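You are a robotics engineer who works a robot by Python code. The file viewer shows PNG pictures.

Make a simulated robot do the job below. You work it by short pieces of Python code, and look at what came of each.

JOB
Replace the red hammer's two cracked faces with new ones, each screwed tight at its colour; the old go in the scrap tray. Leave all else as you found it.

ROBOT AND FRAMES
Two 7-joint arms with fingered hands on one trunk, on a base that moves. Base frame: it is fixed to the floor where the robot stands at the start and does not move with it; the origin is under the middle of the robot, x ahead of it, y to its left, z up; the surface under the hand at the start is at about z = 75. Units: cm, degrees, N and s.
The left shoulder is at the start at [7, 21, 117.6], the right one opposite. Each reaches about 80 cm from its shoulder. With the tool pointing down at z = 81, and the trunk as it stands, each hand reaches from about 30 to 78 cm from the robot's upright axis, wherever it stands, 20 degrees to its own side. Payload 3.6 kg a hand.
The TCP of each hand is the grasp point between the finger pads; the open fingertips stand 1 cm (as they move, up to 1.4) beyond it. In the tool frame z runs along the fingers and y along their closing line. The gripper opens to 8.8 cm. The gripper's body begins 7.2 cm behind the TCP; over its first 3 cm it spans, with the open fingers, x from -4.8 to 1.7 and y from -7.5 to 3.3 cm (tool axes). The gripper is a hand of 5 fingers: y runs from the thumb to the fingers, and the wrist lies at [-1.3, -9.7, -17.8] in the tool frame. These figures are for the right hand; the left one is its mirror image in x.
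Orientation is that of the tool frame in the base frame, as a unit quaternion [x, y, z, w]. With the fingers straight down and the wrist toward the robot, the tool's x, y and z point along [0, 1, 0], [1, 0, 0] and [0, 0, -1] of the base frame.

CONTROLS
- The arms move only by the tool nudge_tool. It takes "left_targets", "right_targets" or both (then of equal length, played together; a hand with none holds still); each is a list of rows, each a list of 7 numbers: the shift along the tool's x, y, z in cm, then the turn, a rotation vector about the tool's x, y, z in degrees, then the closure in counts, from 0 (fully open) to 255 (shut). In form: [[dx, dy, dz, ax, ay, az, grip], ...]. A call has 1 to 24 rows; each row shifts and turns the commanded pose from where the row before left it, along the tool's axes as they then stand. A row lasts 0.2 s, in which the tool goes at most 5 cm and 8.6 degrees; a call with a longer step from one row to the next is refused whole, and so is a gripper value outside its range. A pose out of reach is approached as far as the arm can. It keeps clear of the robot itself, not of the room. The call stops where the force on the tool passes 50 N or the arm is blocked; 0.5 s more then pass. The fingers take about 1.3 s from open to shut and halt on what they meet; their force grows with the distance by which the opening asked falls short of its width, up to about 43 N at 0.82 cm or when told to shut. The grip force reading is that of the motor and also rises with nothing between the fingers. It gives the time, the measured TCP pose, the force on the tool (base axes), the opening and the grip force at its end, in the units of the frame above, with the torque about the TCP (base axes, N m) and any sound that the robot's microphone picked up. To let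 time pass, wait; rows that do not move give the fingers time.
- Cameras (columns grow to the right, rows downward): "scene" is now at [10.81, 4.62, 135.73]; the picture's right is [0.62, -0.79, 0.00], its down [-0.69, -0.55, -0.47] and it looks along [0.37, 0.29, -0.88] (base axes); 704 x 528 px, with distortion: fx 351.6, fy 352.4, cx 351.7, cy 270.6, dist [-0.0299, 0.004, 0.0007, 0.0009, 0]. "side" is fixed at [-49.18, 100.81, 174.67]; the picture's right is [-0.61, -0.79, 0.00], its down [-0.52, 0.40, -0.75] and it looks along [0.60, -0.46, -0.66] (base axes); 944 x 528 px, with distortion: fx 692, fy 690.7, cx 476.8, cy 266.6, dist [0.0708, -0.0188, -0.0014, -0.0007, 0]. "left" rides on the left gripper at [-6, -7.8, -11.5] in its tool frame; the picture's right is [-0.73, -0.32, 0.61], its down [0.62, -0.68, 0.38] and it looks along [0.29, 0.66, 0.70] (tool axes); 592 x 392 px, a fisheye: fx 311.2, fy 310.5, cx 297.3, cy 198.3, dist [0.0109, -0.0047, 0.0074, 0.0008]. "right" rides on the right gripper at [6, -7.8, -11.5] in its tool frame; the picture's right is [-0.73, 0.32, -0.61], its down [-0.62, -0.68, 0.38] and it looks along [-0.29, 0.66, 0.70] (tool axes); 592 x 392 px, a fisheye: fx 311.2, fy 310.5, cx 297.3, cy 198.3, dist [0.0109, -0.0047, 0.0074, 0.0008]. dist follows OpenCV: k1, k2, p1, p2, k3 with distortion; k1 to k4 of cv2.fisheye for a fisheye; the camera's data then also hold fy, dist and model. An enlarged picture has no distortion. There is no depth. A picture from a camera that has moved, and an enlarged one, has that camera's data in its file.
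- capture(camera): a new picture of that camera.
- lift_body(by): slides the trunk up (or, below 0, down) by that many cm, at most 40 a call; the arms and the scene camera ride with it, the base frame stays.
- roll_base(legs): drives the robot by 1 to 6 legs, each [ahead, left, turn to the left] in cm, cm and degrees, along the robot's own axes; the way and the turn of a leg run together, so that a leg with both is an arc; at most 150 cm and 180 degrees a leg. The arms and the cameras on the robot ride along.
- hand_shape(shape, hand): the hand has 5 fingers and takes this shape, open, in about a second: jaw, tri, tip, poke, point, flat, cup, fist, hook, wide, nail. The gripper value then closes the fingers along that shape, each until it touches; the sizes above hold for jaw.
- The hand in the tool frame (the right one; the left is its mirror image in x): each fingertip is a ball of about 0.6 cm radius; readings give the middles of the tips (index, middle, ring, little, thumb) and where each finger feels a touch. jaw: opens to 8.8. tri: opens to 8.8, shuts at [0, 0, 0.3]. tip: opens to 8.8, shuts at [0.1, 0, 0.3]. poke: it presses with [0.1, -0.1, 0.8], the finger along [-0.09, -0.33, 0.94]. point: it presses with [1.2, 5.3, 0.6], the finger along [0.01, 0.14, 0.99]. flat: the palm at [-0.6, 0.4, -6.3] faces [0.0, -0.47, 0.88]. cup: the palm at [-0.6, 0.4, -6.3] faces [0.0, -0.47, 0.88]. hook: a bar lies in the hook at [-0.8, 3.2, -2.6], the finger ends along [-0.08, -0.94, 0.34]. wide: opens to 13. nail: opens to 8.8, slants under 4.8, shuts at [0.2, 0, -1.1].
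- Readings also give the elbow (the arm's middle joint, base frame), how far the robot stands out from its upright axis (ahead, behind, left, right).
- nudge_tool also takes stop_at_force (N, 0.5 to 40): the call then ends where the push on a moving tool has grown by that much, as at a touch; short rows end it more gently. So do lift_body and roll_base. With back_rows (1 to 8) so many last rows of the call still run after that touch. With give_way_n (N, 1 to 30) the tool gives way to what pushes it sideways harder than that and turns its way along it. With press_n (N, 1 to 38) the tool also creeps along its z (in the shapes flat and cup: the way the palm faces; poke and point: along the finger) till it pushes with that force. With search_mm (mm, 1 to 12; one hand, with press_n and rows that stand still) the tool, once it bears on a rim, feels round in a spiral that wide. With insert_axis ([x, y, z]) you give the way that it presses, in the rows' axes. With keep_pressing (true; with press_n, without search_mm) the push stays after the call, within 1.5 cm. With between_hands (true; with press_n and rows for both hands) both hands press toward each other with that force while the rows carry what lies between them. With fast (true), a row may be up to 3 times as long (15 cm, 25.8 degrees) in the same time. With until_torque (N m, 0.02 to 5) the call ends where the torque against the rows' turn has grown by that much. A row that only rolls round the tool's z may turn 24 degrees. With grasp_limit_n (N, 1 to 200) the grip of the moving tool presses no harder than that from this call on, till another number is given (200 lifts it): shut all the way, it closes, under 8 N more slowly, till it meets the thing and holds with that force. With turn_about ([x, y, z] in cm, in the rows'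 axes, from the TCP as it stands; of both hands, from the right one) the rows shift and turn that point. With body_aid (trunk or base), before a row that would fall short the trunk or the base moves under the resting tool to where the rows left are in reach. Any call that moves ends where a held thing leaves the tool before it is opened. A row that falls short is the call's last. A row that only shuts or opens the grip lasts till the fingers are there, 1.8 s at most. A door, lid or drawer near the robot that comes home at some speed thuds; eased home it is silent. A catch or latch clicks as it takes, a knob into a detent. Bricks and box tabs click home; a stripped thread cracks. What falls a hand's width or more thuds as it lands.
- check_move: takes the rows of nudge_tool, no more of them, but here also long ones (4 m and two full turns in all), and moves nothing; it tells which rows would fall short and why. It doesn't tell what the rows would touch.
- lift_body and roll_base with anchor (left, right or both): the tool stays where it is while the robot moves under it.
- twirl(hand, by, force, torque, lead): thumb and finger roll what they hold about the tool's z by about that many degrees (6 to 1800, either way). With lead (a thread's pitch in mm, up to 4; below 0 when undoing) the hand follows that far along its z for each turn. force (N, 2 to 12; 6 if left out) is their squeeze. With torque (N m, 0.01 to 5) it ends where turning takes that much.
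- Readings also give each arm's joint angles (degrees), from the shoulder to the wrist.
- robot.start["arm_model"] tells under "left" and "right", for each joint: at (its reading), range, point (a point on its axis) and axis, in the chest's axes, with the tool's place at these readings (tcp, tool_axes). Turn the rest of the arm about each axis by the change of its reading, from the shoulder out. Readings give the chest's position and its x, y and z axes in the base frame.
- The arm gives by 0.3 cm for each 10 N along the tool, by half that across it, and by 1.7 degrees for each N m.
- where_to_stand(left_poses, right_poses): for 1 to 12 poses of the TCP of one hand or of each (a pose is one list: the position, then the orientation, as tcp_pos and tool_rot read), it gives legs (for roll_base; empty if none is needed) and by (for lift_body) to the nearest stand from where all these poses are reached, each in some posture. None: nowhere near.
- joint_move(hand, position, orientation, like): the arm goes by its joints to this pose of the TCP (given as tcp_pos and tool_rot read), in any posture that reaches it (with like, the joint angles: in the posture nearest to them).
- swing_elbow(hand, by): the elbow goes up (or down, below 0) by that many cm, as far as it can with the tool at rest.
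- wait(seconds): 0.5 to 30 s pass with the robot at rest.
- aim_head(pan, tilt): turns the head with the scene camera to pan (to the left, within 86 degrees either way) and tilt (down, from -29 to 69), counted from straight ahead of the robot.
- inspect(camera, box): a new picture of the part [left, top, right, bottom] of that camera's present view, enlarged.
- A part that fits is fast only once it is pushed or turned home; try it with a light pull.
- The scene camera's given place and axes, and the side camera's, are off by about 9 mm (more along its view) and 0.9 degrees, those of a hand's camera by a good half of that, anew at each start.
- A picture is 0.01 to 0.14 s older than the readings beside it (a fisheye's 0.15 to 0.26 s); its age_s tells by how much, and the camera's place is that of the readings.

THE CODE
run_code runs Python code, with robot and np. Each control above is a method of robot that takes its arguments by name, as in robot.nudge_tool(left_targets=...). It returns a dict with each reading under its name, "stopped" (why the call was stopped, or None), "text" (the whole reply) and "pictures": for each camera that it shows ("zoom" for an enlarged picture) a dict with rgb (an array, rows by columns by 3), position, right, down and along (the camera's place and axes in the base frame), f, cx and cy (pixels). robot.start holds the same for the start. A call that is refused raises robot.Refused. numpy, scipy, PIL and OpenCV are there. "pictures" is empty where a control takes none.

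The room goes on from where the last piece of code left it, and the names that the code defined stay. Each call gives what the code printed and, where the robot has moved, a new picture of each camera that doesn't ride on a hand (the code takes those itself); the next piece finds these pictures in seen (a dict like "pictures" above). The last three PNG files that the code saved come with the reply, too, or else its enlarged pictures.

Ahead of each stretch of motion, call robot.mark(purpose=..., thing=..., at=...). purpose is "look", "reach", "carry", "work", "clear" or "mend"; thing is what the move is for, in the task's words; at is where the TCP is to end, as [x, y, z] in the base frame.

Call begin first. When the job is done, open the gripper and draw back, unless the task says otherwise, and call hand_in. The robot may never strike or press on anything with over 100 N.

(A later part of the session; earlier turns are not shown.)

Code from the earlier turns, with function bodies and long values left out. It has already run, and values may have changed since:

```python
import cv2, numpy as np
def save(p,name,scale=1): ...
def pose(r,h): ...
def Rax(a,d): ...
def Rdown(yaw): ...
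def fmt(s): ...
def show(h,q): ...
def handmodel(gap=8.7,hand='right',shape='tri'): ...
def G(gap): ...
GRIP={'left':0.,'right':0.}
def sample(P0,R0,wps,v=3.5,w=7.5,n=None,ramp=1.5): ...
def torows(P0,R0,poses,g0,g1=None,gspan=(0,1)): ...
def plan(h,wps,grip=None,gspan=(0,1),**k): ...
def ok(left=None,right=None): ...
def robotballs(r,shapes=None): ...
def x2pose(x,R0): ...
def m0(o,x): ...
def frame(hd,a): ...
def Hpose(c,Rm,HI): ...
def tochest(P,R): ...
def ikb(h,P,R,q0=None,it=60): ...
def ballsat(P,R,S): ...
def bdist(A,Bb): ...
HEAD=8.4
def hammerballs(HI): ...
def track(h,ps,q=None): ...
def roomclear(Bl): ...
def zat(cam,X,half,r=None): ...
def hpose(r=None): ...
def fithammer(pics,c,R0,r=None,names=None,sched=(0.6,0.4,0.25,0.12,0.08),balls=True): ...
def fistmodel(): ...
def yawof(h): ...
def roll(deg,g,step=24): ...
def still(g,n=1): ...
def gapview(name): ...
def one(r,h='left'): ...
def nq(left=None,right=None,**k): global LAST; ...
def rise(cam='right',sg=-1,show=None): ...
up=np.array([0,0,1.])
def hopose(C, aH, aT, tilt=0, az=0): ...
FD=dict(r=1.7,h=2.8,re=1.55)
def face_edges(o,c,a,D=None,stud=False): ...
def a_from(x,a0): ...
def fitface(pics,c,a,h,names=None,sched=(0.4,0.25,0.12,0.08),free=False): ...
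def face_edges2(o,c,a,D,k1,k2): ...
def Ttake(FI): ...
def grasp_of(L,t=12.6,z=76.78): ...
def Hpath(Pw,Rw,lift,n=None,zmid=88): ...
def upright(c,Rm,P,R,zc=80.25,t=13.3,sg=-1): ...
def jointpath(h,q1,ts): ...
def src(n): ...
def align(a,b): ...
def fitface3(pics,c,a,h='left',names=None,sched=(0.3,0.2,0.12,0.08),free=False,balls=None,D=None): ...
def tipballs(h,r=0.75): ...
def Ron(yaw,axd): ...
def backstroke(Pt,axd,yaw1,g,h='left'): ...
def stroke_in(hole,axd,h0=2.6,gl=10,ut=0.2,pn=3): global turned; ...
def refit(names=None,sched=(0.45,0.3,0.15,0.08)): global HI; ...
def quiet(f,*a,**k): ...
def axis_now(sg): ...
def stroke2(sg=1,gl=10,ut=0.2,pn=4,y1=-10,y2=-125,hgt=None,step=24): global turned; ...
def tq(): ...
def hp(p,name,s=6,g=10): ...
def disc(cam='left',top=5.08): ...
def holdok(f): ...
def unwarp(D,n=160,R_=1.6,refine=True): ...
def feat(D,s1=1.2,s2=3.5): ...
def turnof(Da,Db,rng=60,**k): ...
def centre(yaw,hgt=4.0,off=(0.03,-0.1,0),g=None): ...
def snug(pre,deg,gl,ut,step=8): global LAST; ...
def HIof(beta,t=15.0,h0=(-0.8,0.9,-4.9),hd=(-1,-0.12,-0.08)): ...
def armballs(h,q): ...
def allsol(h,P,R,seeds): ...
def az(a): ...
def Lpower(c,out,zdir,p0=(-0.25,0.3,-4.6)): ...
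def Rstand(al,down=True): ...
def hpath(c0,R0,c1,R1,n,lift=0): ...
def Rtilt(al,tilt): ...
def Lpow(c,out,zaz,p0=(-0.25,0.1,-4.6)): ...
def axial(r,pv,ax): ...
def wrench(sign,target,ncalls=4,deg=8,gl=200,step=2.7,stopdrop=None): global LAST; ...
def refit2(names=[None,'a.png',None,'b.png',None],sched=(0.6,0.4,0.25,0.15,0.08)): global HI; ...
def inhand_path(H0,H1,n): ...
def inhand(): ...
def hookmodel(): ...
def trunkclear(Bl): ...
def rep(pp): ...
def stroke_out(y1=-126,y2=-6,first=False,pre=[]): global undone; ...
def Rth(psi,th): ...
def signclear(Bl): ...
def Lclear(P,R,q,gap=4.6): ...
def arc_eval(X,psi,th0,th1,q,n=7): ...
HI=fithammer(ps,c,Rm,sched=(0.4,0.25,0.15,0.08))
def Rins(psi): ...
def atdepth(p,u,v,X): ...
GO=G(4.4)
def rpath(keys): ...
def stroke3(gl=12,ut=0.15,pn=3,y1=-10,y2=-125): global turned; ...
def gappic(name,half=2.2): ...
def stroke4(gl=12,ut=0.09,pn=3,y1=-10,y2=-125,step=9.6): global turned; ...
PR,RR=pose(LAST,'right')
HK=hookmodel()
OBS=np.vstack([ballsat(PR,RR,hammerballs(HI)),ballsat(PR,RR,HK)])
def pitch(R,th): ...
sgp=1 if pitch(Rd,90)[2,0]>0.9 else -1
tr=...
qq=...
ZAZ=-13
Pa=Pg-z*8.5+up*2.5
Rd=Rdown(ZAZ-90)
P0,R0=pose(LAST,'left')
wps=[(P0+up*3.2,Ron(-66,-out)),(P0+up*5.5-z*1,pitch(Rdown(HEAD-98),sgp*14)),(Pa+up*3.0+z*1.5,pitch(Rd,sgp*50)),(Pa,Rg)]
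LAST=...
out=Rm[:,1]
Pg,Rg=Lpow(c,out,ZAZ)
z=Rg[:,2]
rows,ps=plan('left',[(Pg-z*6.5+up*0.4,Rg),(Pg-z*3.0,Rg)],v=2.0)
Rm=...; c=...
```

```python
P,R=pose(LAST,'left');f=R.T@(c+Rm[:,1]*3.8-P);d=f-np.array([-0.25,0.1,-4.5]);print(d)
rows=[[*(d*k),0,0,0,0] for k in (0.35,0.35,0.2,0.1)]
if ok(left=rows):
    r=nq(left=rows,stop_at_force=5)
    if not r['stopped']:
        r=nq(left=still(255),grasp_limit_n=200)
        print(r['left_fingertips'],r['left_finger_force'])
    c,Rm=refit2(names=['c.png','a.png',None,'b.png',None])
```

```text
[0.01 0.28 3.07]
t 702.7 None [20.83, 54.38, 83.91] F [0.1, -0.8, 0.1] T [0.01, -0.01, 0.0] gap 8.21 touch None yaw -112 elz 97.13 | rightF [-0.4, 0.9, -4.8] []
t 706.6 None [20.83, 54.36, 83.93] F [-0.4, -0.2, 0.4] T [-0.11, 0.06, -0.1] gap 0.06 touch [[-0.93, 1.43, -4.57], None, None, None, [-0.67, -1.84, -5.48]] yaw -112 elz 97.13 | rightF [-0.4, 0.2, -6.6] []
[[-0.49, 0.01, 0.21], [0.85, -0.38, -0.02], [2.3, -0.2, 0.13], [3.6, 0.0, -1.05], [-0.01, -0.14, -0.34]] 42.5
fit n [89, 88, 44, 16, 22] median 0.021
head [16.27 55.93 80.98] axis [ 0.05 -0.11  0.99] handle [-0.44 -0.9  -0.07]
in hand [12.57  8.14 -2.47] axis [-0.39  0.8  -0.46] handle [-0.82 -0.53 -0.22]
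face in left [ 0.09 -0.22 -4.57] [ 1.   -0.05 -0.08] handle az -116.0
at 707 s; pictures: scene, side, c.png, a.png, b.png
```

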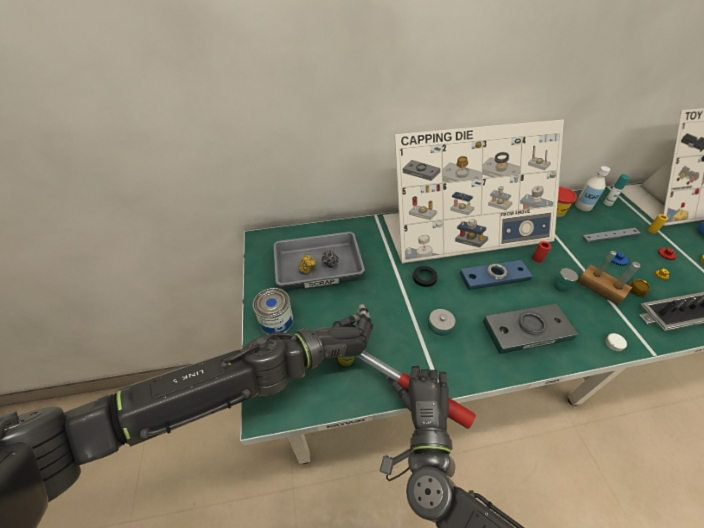

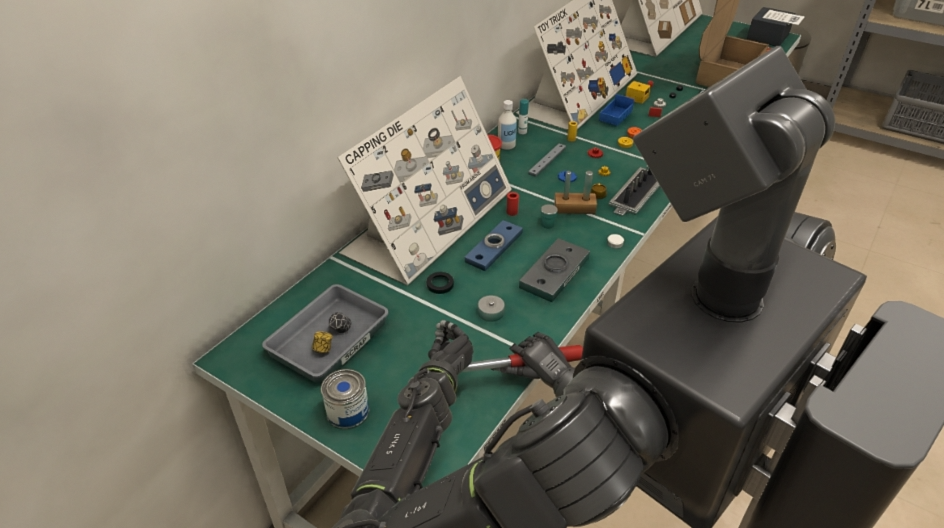

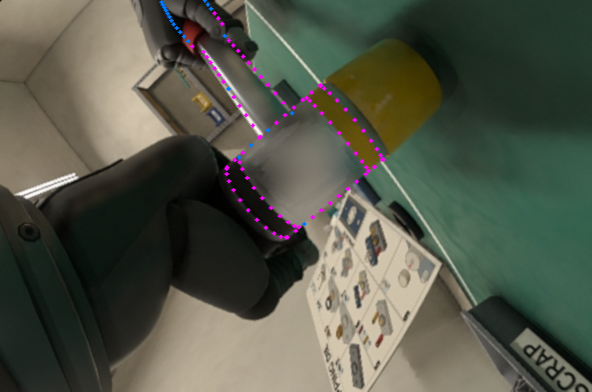

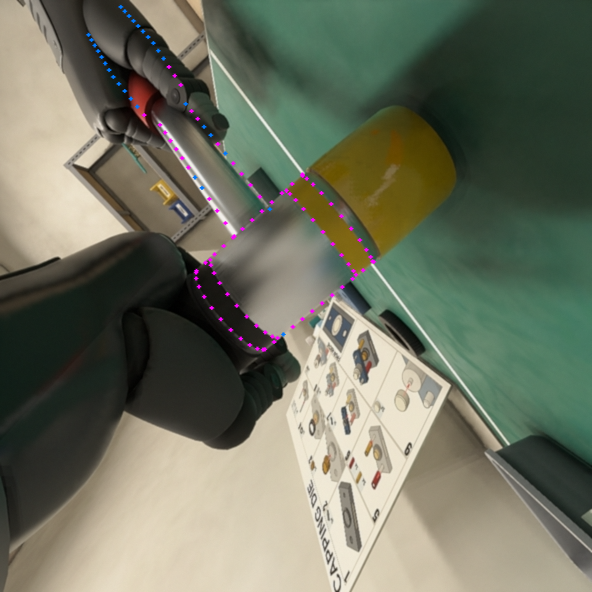

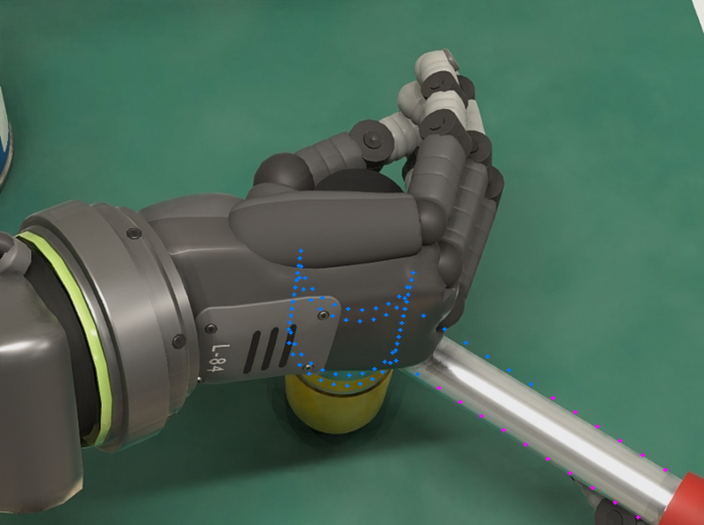

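```python
robot.mark(purpose='work',thing='new black face',at=[19.6,52.6,83.7])
wrench(1,0.5,ncalls=4,deg=8,stopdrop=0.6)
c,Rm=refit2(names=['c.png','a.png',None,'b.png',None])
R=pose(LAST,'left')[1];print('zaz',np.degrees(np.arctan2(R[1,2],R[0,2])),LAST['left_joint angles'])
```

```text
start torque -0.12
t 707.8 turned 7.1 axial 0.19 None F [0.2, -2.0, 0.3] T [-0.14, -0.04, 0.27] rF [0.2, 1.7, -4.5] [[-0.91, 1.51, -4.51], None, None, None, [-0.63, -1.86, -5.62]] 42.7 []
t 709.1 turned 15.1 axial 0.28 None F [0.2, -2.2, 0.0] T [-0.18, -0.05, 0.37] rF [-1.0, 2.8, -6.3] [[-0.89, 1.41, -4.41], None, None, None, [-0.71, -1.65, -5.63]] 43.7 []
t 710.3 turned 23.2 axial 0.34 None F [0.9, -1.7, 1.4] T [-0.15, 0.04, 0.39] rF [-2.4, 1.4, -6.8] [[-0.9, 1.48, -4.27], None, None, None, [-0.61, -1.73, -5.55]] 43.0 []
t 711.5 turned 30.8 axial 0.35 None F [-0.3, -3.7, 1.8] T [-0.14, 0.03, 0.49] rF [0.2, 3.1, -7.0] [[-0.96, 1.38, -4.17], None, None, None, [-0.44, -1.79, -5.32]] 43.2 []
fit n [86, 88, 19, 33, 41] median 0.02
head [16.29 55.85 80.91] axis [ 0.04 -0.08  1.  ] handle [-0.45 -0.89 -0.05]
in hand [12.4   7.92 -2.56] axis [-0.37  0.8  -0.47] handle [-0.83 -0.52 -0.22]
face in left [-0.03  0.04 -4.73] [ 0.99 -0.07 -0.11] handle az -116.6
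zaz -43.581398981499596 [51.0, 31.7, -85.8, 79.6, -21.9, 36.7, -17.4]
at 711 s; pictures: scene, side, c.png, a.png, b.png
```

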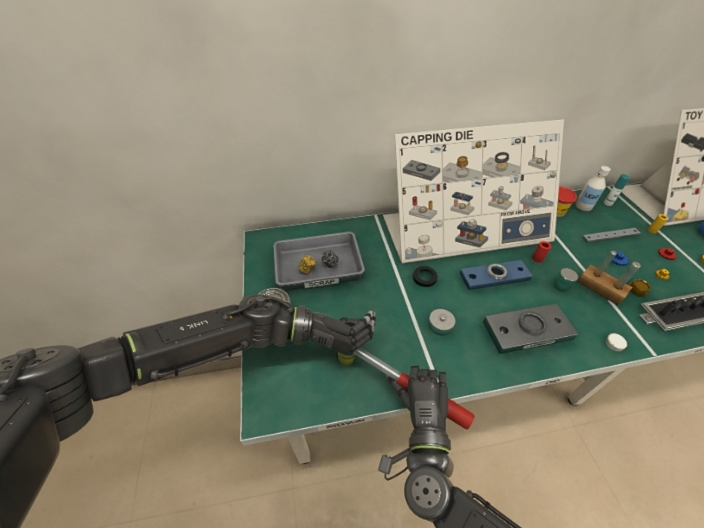

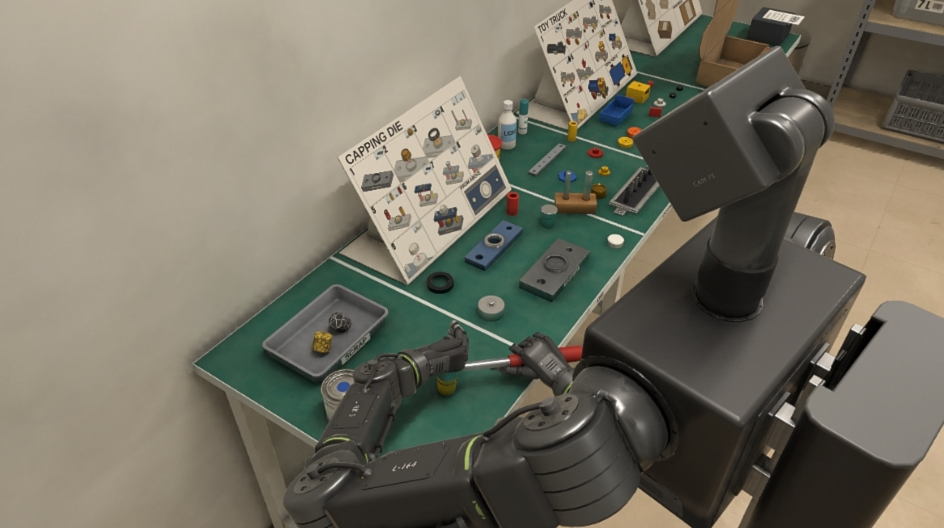

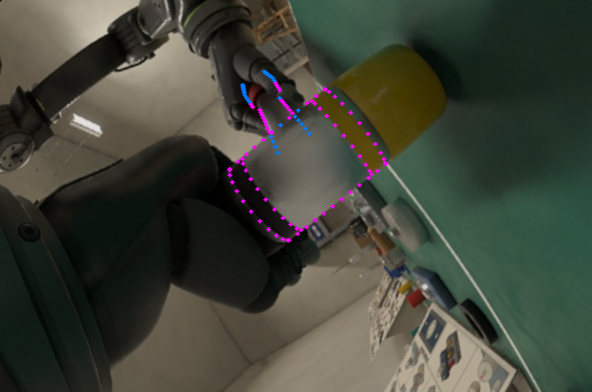

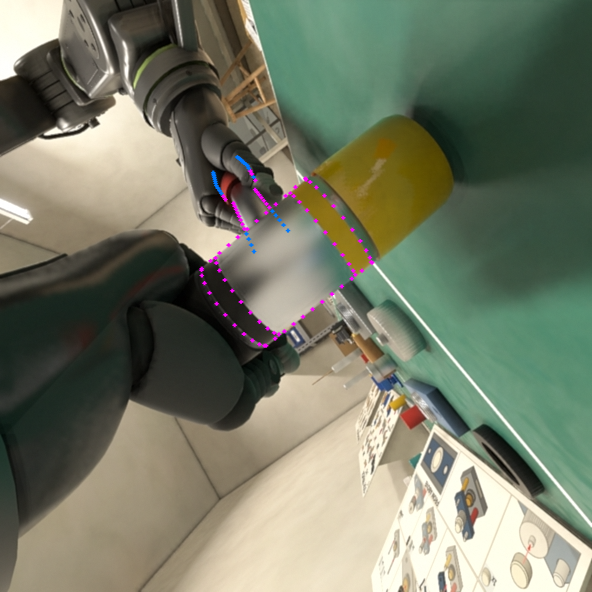

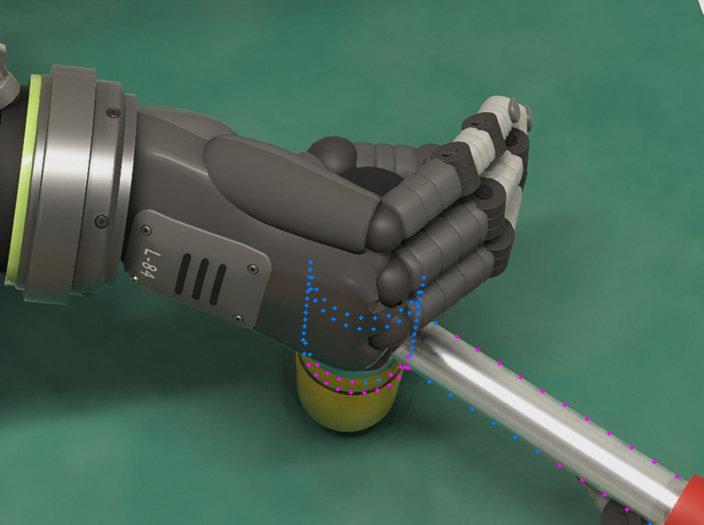

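```python
def walk(o,name,dep=0):
    if isinstance(o,dict):
        if 'left_touch' in o and o.get('left_touch') and o.get('left_shape')=='jaw':
            print(name,o['time'],o['left_touch'],o['left_finger_gap'],o['left_fingertips'],o['left_ft_torque'])
    elif isinstance(o,(list,tuple)) and dep<2 and len(o)<60:
        for i,x in enumerate(o): walk(x,name+'[%d]'%i,dep+1)
for k,v in list(globals().items()): walk(v,k)
print(FD)
print(LAST['left_fingertips'],LAST['left_finger_gap'])
import os
print([f for f in os.listdir('.')])
save(zat('right',c+up*3,6),'a.png');save(zat('left',c+up*2.5,3.5),'b.png');save(zat('side',c+up*2,6),'c.png')
```

```text
r 706.6 [[-0.93, 1.43, -4.57], None, None, None, [-0.67, -1.84, -5.48]] 0.06 [[-0.49, 0.01, 0.21], [0.85, -0.38, -0.02], [2.3, -0.2, 0.13], [3.6, 0.0, -1.05], [-0.01, -0.14, -0.34]] [-0.11, 0.06, -0.1]
LAST 711.5 [[-0.96, 1.38, -4.17], None, None, None, [-0.44, -1.79, -5.32]] 0.0 [[-0.62, -0.1, 0.28], [0.91, -0.35, 0.04], [2.3, -0.2, 0.13], [3.6, 0.0, -1.05], [-0.07, 0.05, -0.27]] [-0.14, 0.03, 0.49]
{'r': 1.68, 'h': 2.82, 're': 1.5}
[[-0.62, -0.1, 0.28], [0.91, -0.35, 0.04], [2.3, -0.2, 0.13], [3.6, 0.0, -1.05], [-0.07, 0.05, -0.27]] 0.0
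['a1.png', 'now.json', '.link', 'r.png', '.new', 'a.png', '.mark', 'c.png', 's.png', '.shown', 'd.png', 'l.png', 'a0.png', 'e.png', 'printed.txt', 'b0.png', 'pics', 'b1.png', 'x.png', 'b.png']
at 711 s; pictures: a.png, b.png, c.png
```

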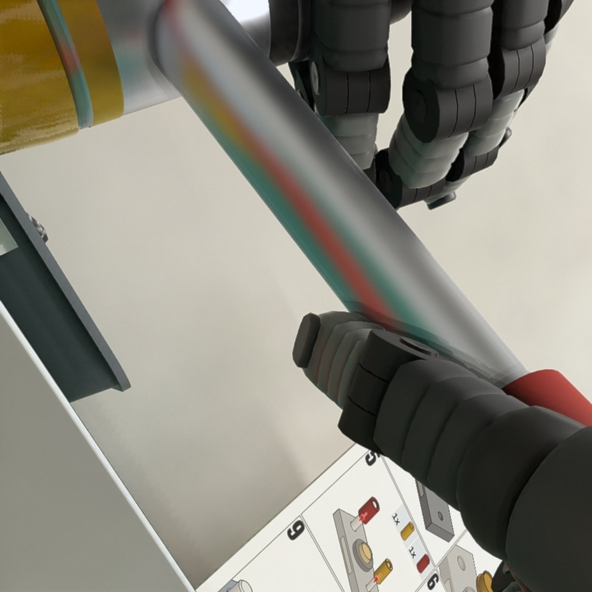

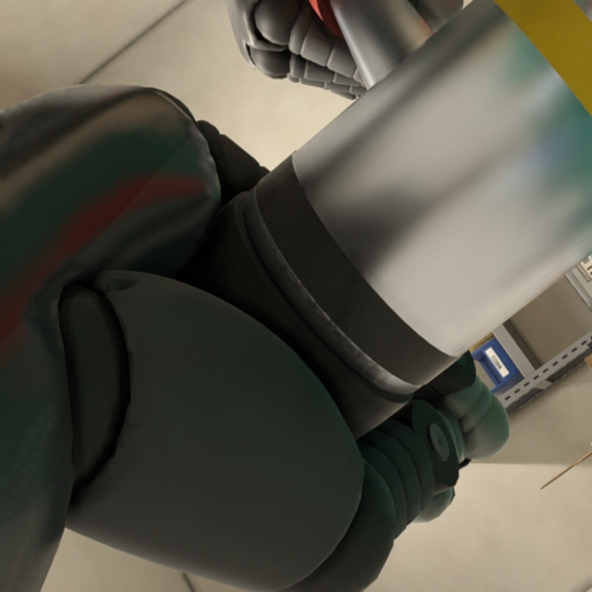

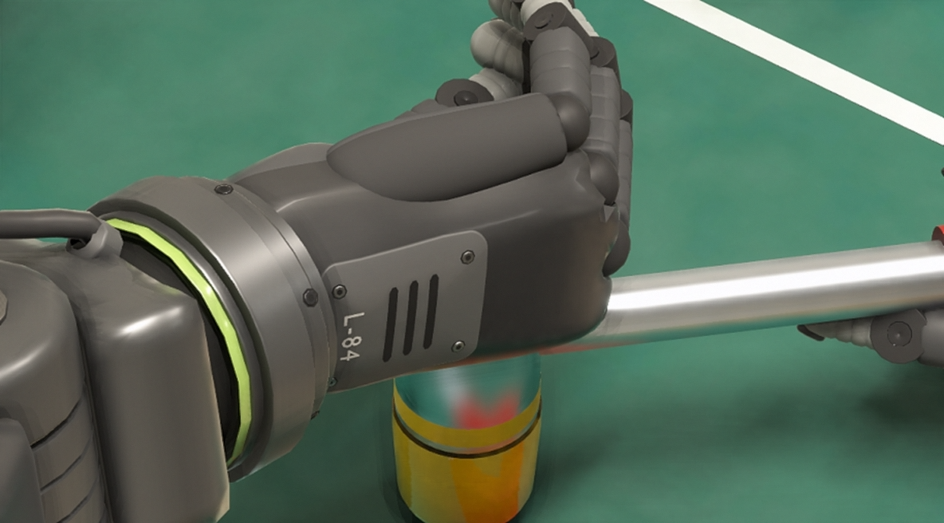

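```python
P,R=pose(LAST,'left');o=Rm[:,1];pv=R.T@(c+o*3.8-P);ax=R.T@o
r=robot.wait(seconds=0.6);LAST=r
print('axial',axial(r,pv,ax),r['left_force'],r['left_ft_torque'],r['right_force'],r['right_ft_torque'],r['left_touch'],r['left_fingertips'])
print('F tool',R.T@np.array(r['left_force']))
PR,RR=pose(r,'right');print('right axial',(np.array(r['right_ft_torque'])+np.cross((PR-c)/100,np.array(r['right_force'])))@o)
ps=[(c+Rax(o,a)@(PR-c),Rax(o,a)@RR) for a in (5,10,15,20,25,31)]
for (P_,R_),(q,e) in zip(ps,track('right',ps)):
    al=np.vstack([ballsat(P_,R_,HK),armballs('right',q)])
    print(fmt(P_),show('right',q),np.round(e,2),np.round(roomclear(al),1))
```

```text
axial 0.3708498560461076 [-0.2, -3.3, 0.8] [-0.16, 0.02, 0.5] [-1.5, 2.6, -5.6] [-0.46, -0.1, -0.32] [[-0.89, 1.38, -4.03], None, None, None, [-0.49, -1.74, -5.27]] [[-0.62, -0.1, 0.28], [0.91, -0.35, 0.04], [2.3, -0.2, 0.13], [3.6, 0.0, -1.05], [-0.07, 0.05, -0.27]]
F tool [1.42 2.41 1.94]
right axial -0.5496013091786058
   16    41    77 [   -8    27   -45    97    82    51   -81] m 30 el     5   -33   -28 0.0 [ 2.3 22.3 12.4 23.4]
   17    41    77 [   -6    30   -46    96    81    47   -75] m 34 el     6   -35   -28 0.0 [ 2.2 22.2 11.8 22.8]
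   18    42    77 [   -3    32   -48    94    78    44   -69] m 37 el     8   -36   -27 0.0 [ 2.1 22.1 11.1 22.1]
   20    42    77 [    1    35   -50    91    75    41   -62] m 40 el     9   -37   -26 0.0 [ 2.  21.9 10.4 21.1]
   21    42    77 [    6    37   -53    88    70    40   -54] m 41 el    11   -38   -26 0.0 [-0.  21.7  9.6 20.1]
   22    43    77 [   12    38   -58    84    64    39   -43] m 42 el    14   -38   -25 0.0 [-0.5 21.4  8.4 18.8]
at 712 s; pictures: scene, side
```

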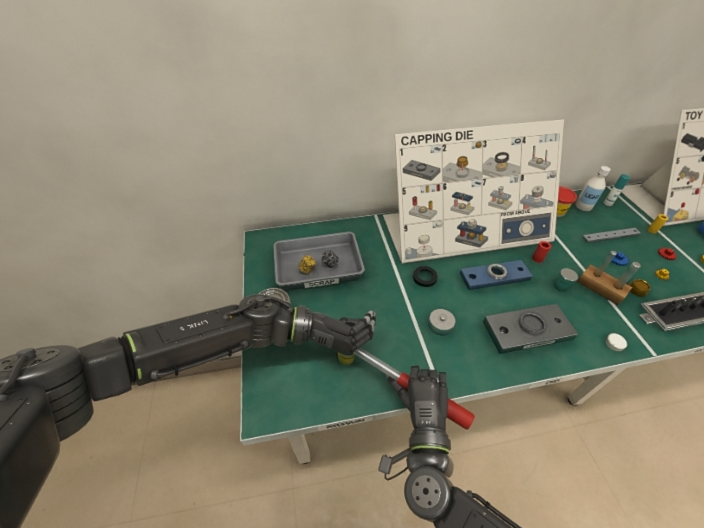

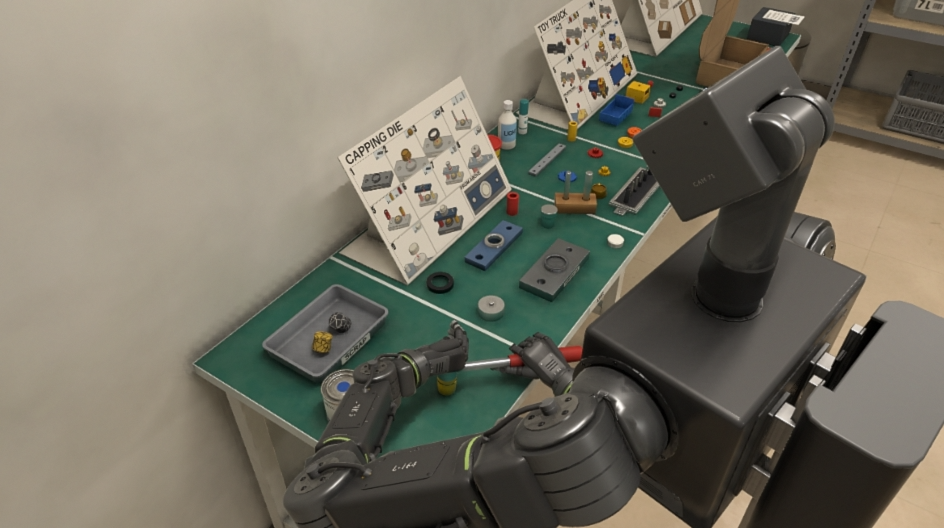

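```python
def rturn(deg,push=0.0,n=3):
    global LAST
    c,Rm=hpose();o=Rm[:,1];P,R=pose(LAST,'left');pv=R.T@(c+o*3.8-P);ax=R.T@o
    PR,RR=pose(LAST,'right')
    ps=[(c+Rax(o,a)@(PR-c),Rax(o,a)@RR) for a in np.linspace(0,deg,n+1)[1:]]
    rr=torows(PR,RR,ps,255);lr=[[0,0,push/n,0,0,0,255]]*n
    if not ok(left=lr,right=rr): return
    r=robot.nudge_tool(left_targets=lr+still(255,2),right_targets=rr+still(255,2));LAST=r
    P,R=pose(r,'left');PR,RR=pose(r,'right')
    t=axial(r,pv,ax)
    print('t',r['time'],r['stopped'],'axial %.2f'%t,'right axial %.2f'%((np.array(r['right_ft_torque'])+np.cross((PR-c)/100,np.array(r['right_force'])))@o),'Ftool',R.T@np.array(r['left_force']),'rF',r['right_force'],r.get('left_touch'),r['left_fingertips'],[l for l in r['text'].split('\n') if 'sound' in l or 'hear' in l])
    return t
robot.mark(purpose='work',thing='new black face',at=[18.3,41.5,76.9])
t=rturn(8,push=0.5)
c,Rm=refit2(names=[None,'a.png',None,'b.png',None])
```

```text
t 713.1 None axial 0.41 right axial -0.26 Ftool [ 1.86 -2.2  -2.53] rF [1.1, -3.0, -7.9] [[-0.94, 1.35, -4.14], None, None, None, [-0.44, -1.82, -5.11]] [[-0.49, -0.18, 0.08], [0.91, -0.35, 0.04], [2.3, -0.2, 0.13], [3.6, 0.0, -1.05], [-0.07, 0.05, -0.27]] []
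fit n [78, 84, 48, 27, 44] median 0.025
head [16.95 55.69 80.8 ] axis [ 0.06 -0.1   0.99] handle [-0.35 -0.93 -0.07]
in hand [12.34  8.18 -1.99] axis [-0.39  0.8  -0.46] handle [-0.81 -0.54 -0.24]
face in left [-0.04 -0.26 -4.43] [ 0.99 -0.06 -0.09] handle az -110.7
at 713 s; pictures: scene, side, a.png, b.png
```

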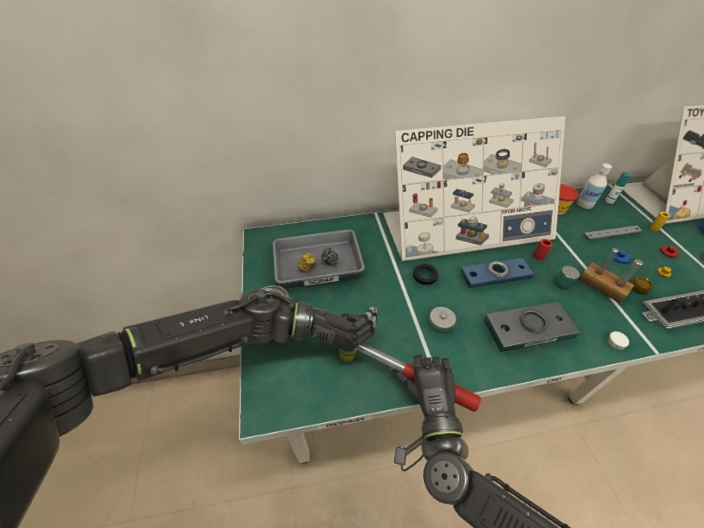

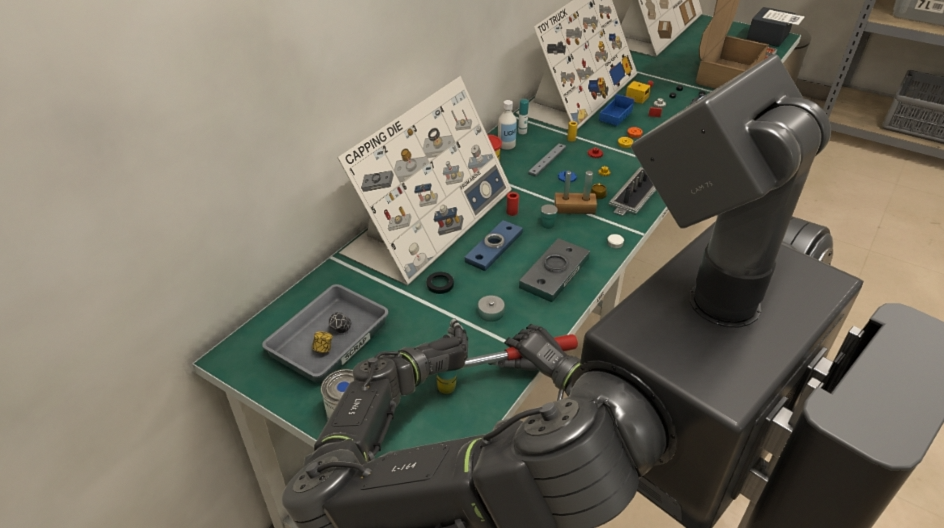

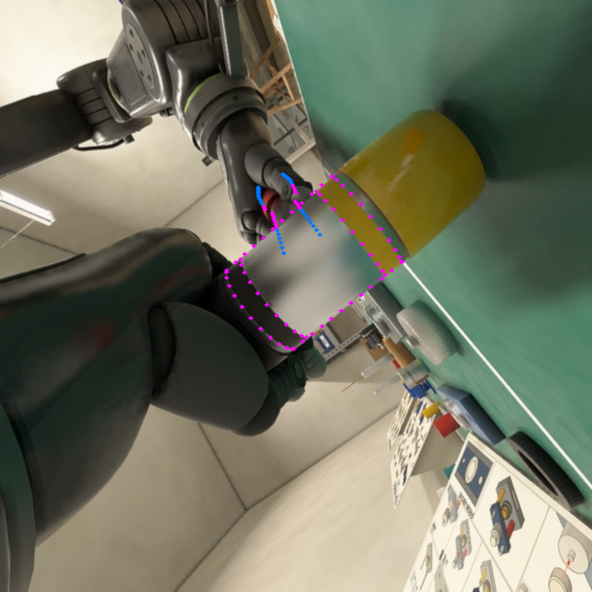

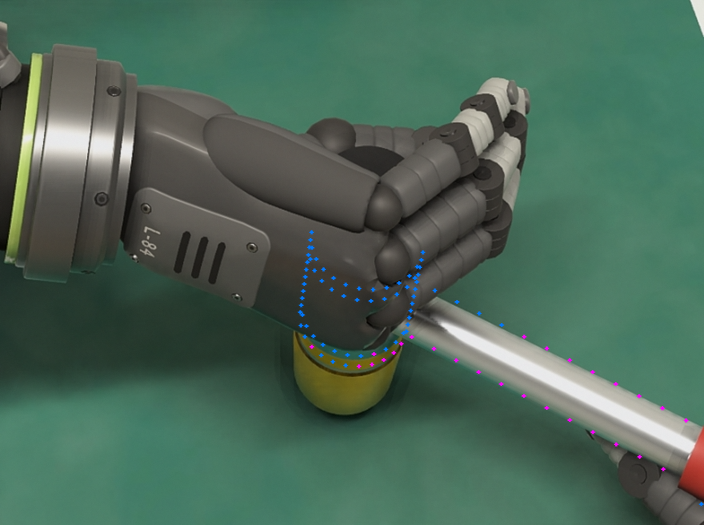

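```python
p0=zat('left',c+Rm[:,1]*2.6,2.2)
t=rturn(8,push=0.15)
c,Rm=refit2(names=[None,None,None,'b.png',None])
p1=zat('left',c+Rm[:,1]*2.6,2.2)
def boost(p): return np.clip((p['rgb'].astype(float)/255)**0.5*400-60,0,255).astype(np.uint8)
save(np.hstack([boost(p0),boost(p1)]),'a.png')
```

```text
t 714.3 None axial 0.34 right axial -0.32 Ftool [ 2.66 -2.24 -4.07] rF [1.0, -3.3, -8.7] [[-0.86, 1.35, -4.17], None, None, None, [-0.42, -1.74, -5.15]] [[-0.49, -0.18, 0.08], [0.94, -0.34, 0.15], [2.3, -0.2, 0.13], [3.6, 0.0, -1.05], [-0.07, 0.05, -0.27]] []
fit n [67, 68, 50, 32, 49] median 0.024
head [16.93 55.75 80.83] axis [ 0.06 -0.1   0.99] handle [-0.21 -0.97 -0.09]
in hand [12.45  8.14 -2.19] axis [-0.4   0.79 -0.46] handle [-0.81 -0.54 -0.23]
face in left [-0.19 -0.38 -4.59] [ 0.99 -0.06 -0.09] handle az -102.2
at 714 s; pictures: scene, side, b.png, a.png
```

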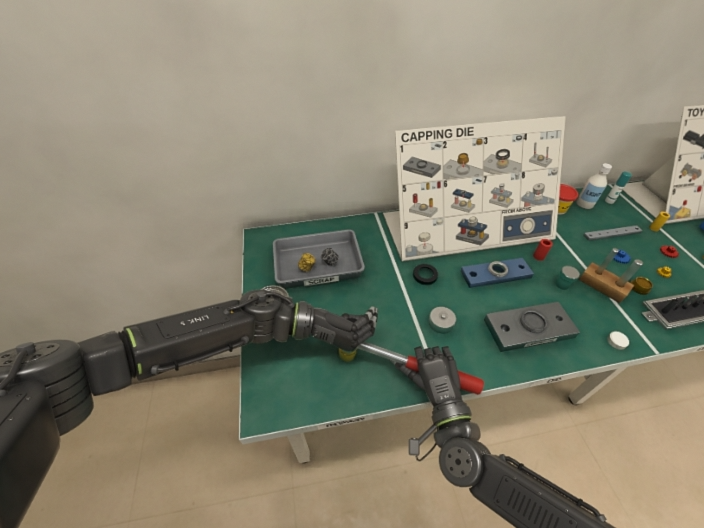

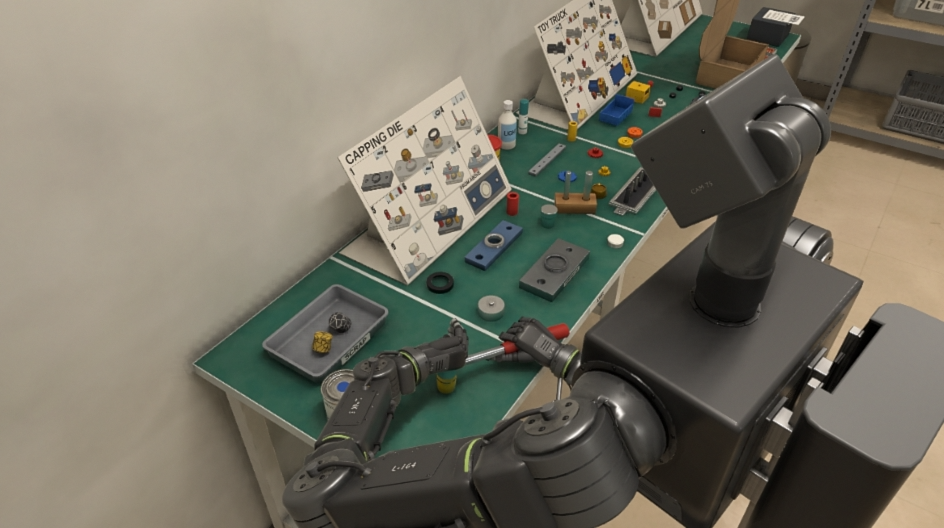

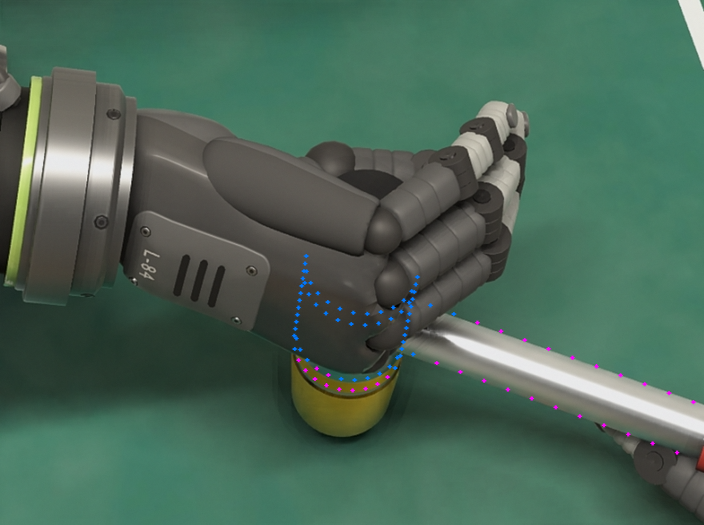

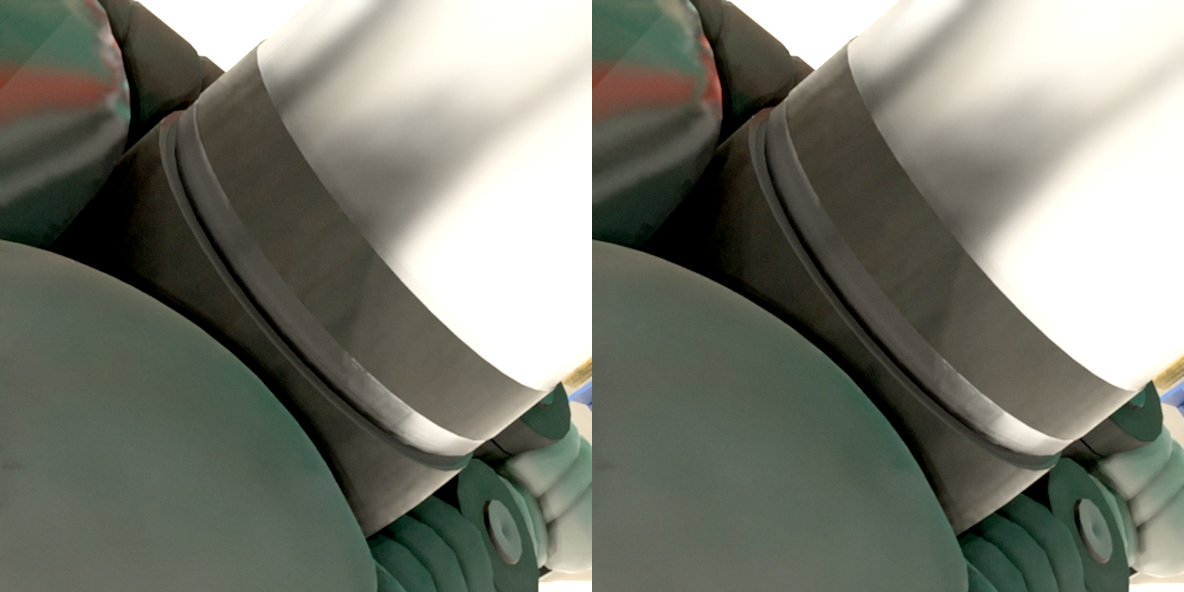

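```python
import cv2
def hp(p,s1=1.2,s2=9):
    g=p['rgb'].astype(np.float32).mean(2);g=np.log(g+6)
    return cv2.GaussianBlur(g,(0,0),s1)-cv2.GaussianBlur(g,(0,0),s2)
A,Bq=hp(p0),hp(p1)
vis=lambda x:np.clip(128+x*3000,0,255).astype(np.uint8)
save(np.hstack([vis(A),vis(Bq)]),'a.png')
print(p0['rgb'].shape)
def best(x0,y0,w=14):
    t=A[y0-w:y0+w,x0-w:x0+w];S=Bq[y0-w-45:y0+w+45,x0-w-45:x0+w+45]
    m=cv2.matchTemplate(S,t,cv2.TM_CCOEFF_NORMED);j,i=np.unravel_index(m.argmax(),m.shape);return (i-45,j-45,round(float(m.max()),2))
for nm,pts in {'band':[(250,150),(285,215),(320,260),(400,350)],'face':[(150,210),(175,240),(370,470),(385,475),(350,445)]}.items():
    print(nm,[best(*q) for q in pts])
```

```text
(592, 592, 3)
band [(np.int64(-6), np.int64(0), 0.83), (np.int64(-23), np.int64(-27), 0.68), (np.int64(-6), np.int64(1), 0.8), (np.int64(-1), np.int64(-4), 0.53)]
face [(np.int64(-5), np.int64(0), 0.73), (np.int64(-5), np.int64(0), 0.89), (np.int64(-2), np.int64(1), 0.93), (np.int64(0), np.int64(0), 0.74), (np.int64(-1), np.int64(-1), 0.92)]
at 714 s; pictures: a.png
```

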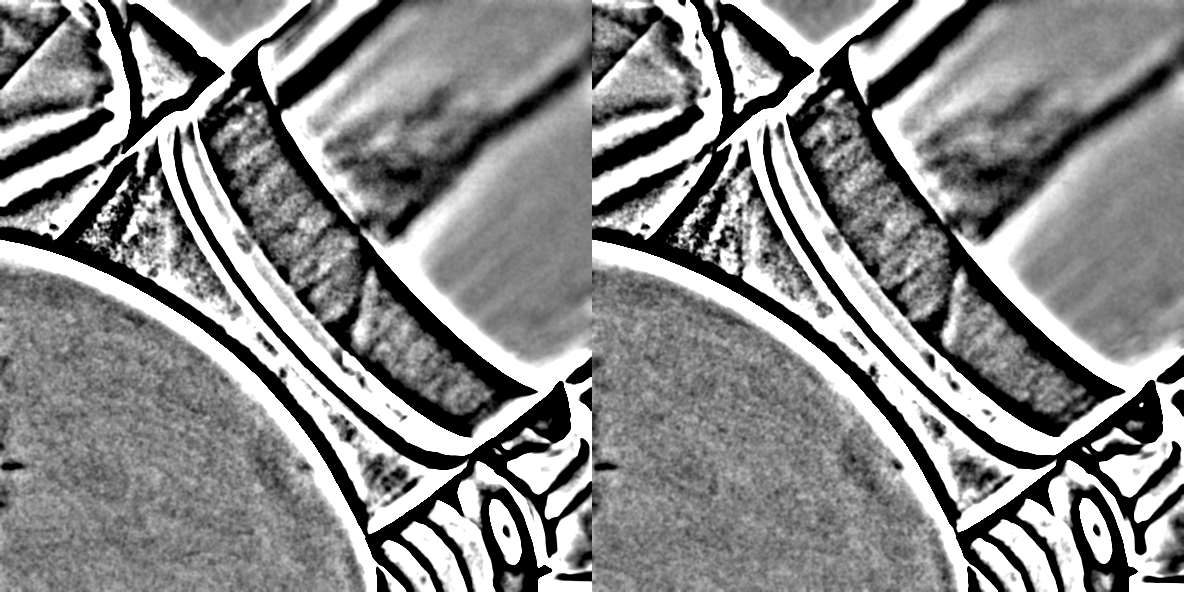

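```python
robot.mark(purpose='mend',thing='new black face',at=[18.6,55.2,84.3])
nq(left=still(G(6)))
c,Rm=refit2(names=[None]*5);out=Rm[:,1]
P0M=(-0.1,0.0,-2.3)
PR,RR=pose(LAST,'right');HK=hookmodel()
OBS=np.vstack([ballsat(PR,RR,hammerballs(HI)),ballsat(PR,RR,HK)])
qq=None
for za in (-44,-35,-25,-15,-10,-45,-50):
    P,R=Lpow(c,out,za,P0M);qq=track('left',[(P,R)]*4,qq)[-1][0]
    al=np.vstack([ballsat(P,R,handmodel(6,'left','jaw')),armballs('left',qq)])
    print(za,show('left',qq),np.round(roomclear(al),1),'trunk %.1f'%trunkclear(al),'shaft+right %.1f'%bdist(al,OBS[6:]))
```

```text
t 716.6 None [20.15, 51.78, 83.56] F [-1.5, -0.3, 0.8] T [0.01, -0.01, 0.07] gap 6.09 touch None yaw -144 elz 101.24 | rightF [0.8, 0.0, -5.7] []
fit n [68, 68, 45, 35, 42] median 0.016
head [16.58 55.73 80.93] axis [ 0.05 -0.1   0.99] handle [-0.19 -0.98 -0.09]
in hand [12.36  8.2  -2.24] axis [-0.39  0.79 -0.47] handle [-0.81 -0.53 -0.23]
face in left [ 0.15 -0.22 -5.06] [ 0.99 -0.06 -0.09] handle az -101.1
-44 [   51    36   -85    85   -23    36   -17] m 45 el    27    37   -16 [ 4.8  3.5  8.7 14.3] trunk 19.5 shaft+right 1.5
-35 [   47    39   -83    92   -24    23   -17] m 52 el    26    38   -17 [ 4.8  5.7  9.1 15. ] trunk 18.5 shaft+right 1.5
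-25 [   42    40   -79    98   -24    10   -19] m 46 el    24    38   -19 [ 4.9  8.2  9.5 15.1] trunk 16.6 shaft+right 1.4
-15 [   35    39   -75   103   -25    -3   -21] m 41 el    22    38   -20 [ 4.8 10.6  8.9 15.3] trunk 14.1 shaft+right 1.4
-10 [   32    38   -72   105   -26    -9   -23] m 39 el    21    37   -21 [ 4.8 10.8  8.6 15.5] trunk 12.8 shaft+right 1.4
-45 [   52    36   -87    85   -21    37   -18] m 44 el    28    37   -16 [ 4.8  3.2  8.6 14.1] trunk 19.8 shaft+right 1.5
-50 [   53    34   -87    80   -23    44   -17] m 37 el    29    36   -16 [ 4.7  2.   8.4 12.9] trunk 19.8 shaft+right 1.5
at 717 s; pictures: scene, side, 1636_zoom.png, 1639_zoom.png, 1641_zoom.png
```

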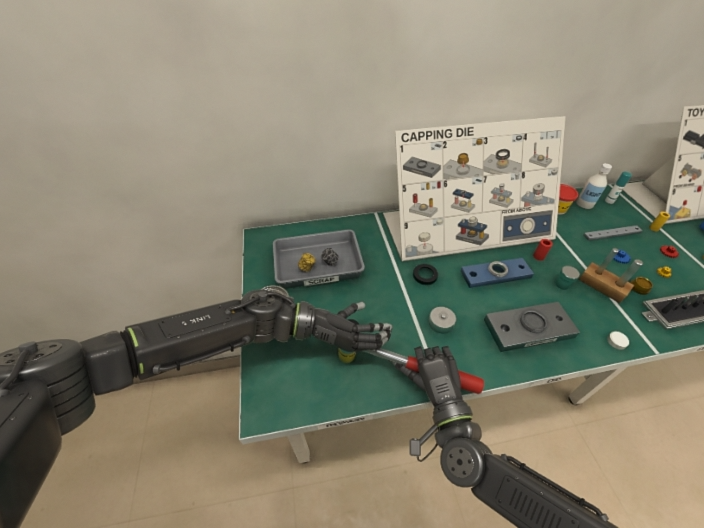

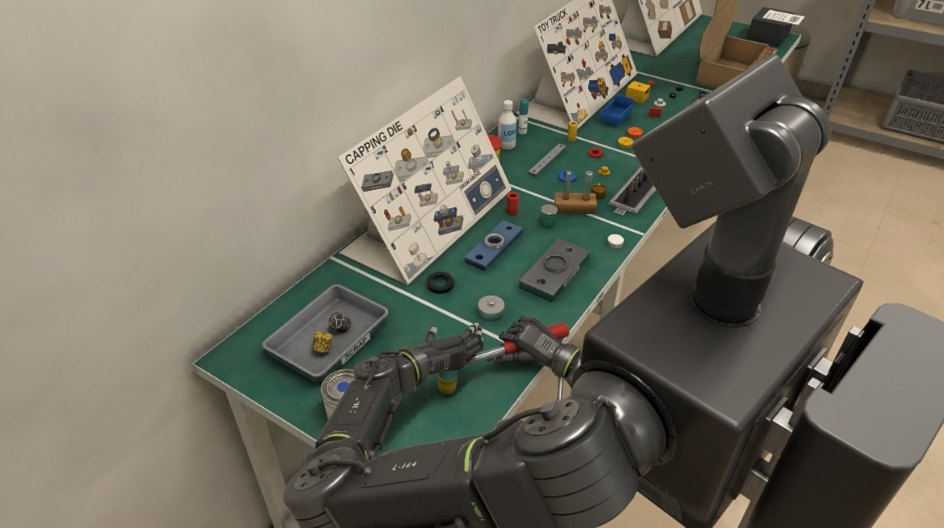

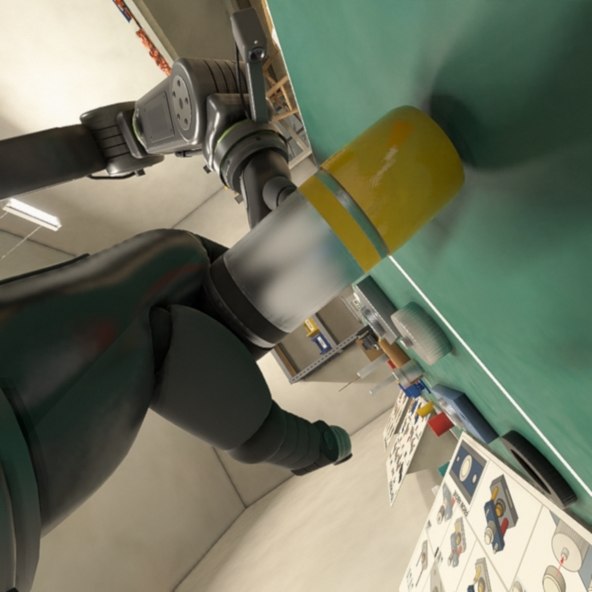

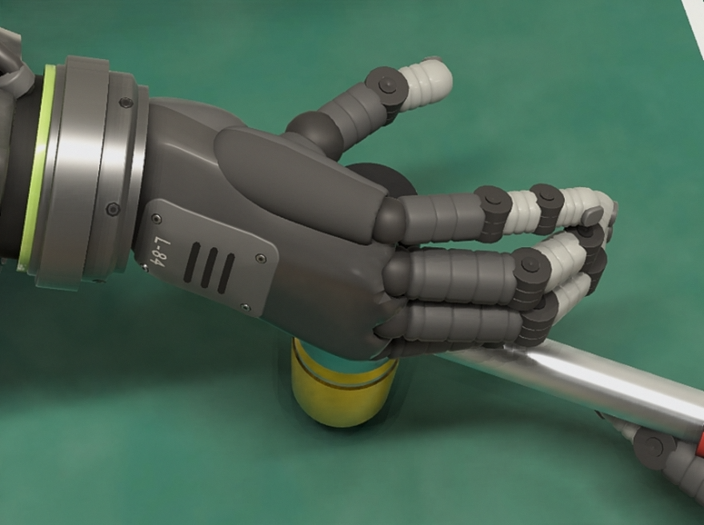

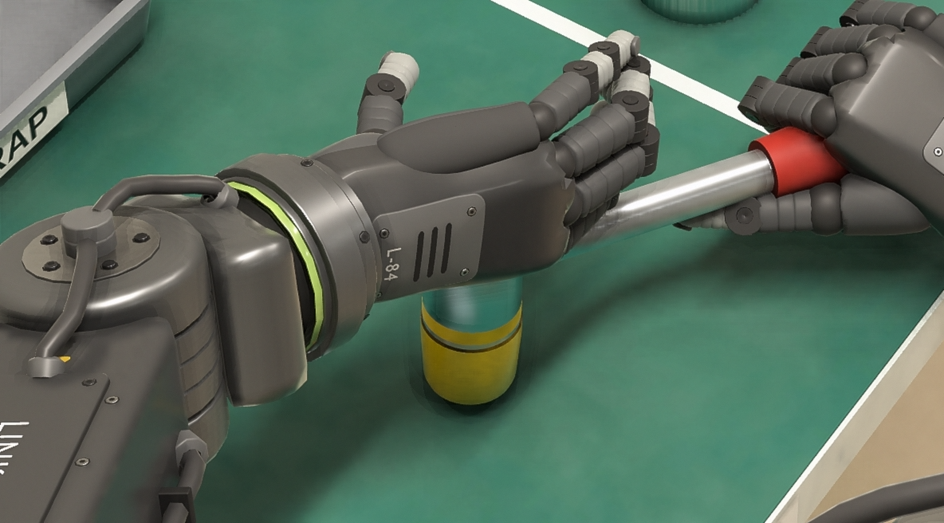

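```python
wps=[Lpow(c,out,-38,(0,-0.1,-3.6)),Lpow(c,out,-26,P0M),Lpow(c,out,-14,P0M)]
rows,ps=plan('left',wps,v=2.0,w=6)
if ok(left=rows):
    r=nq(left=rows)
    c,Rm=refit2(names=[None,'a.png',None,'b.png',None])
```

```text
t 718.4 None [18.97, 54.91, 84.54] F [0.6, 0.4, 0.2] T [0.01, 0.0, -0.01] gap 6.09 touch None yaw -113 elz 97.47 | rightF [0.3, -0.2, -5.5] []
fit n [87, 93, 37, 18, 17] median 0.011
head [16.41 55.62 80.99] axis [ 0.05 -0.09  0.99] handle [-0.19 -0.98 -0.08]
in hand [12.27  8.12 -2.32] axis [-0.38  0.8  -0.47] handle [-0.81 -0.53 -0.23]
face in left [-0.1   0.23 -2.4 ] [ 0.99 -0.08 -0.08] handle az -101.2
at 718 s; pictures: scene, side, a.png, b.png
```

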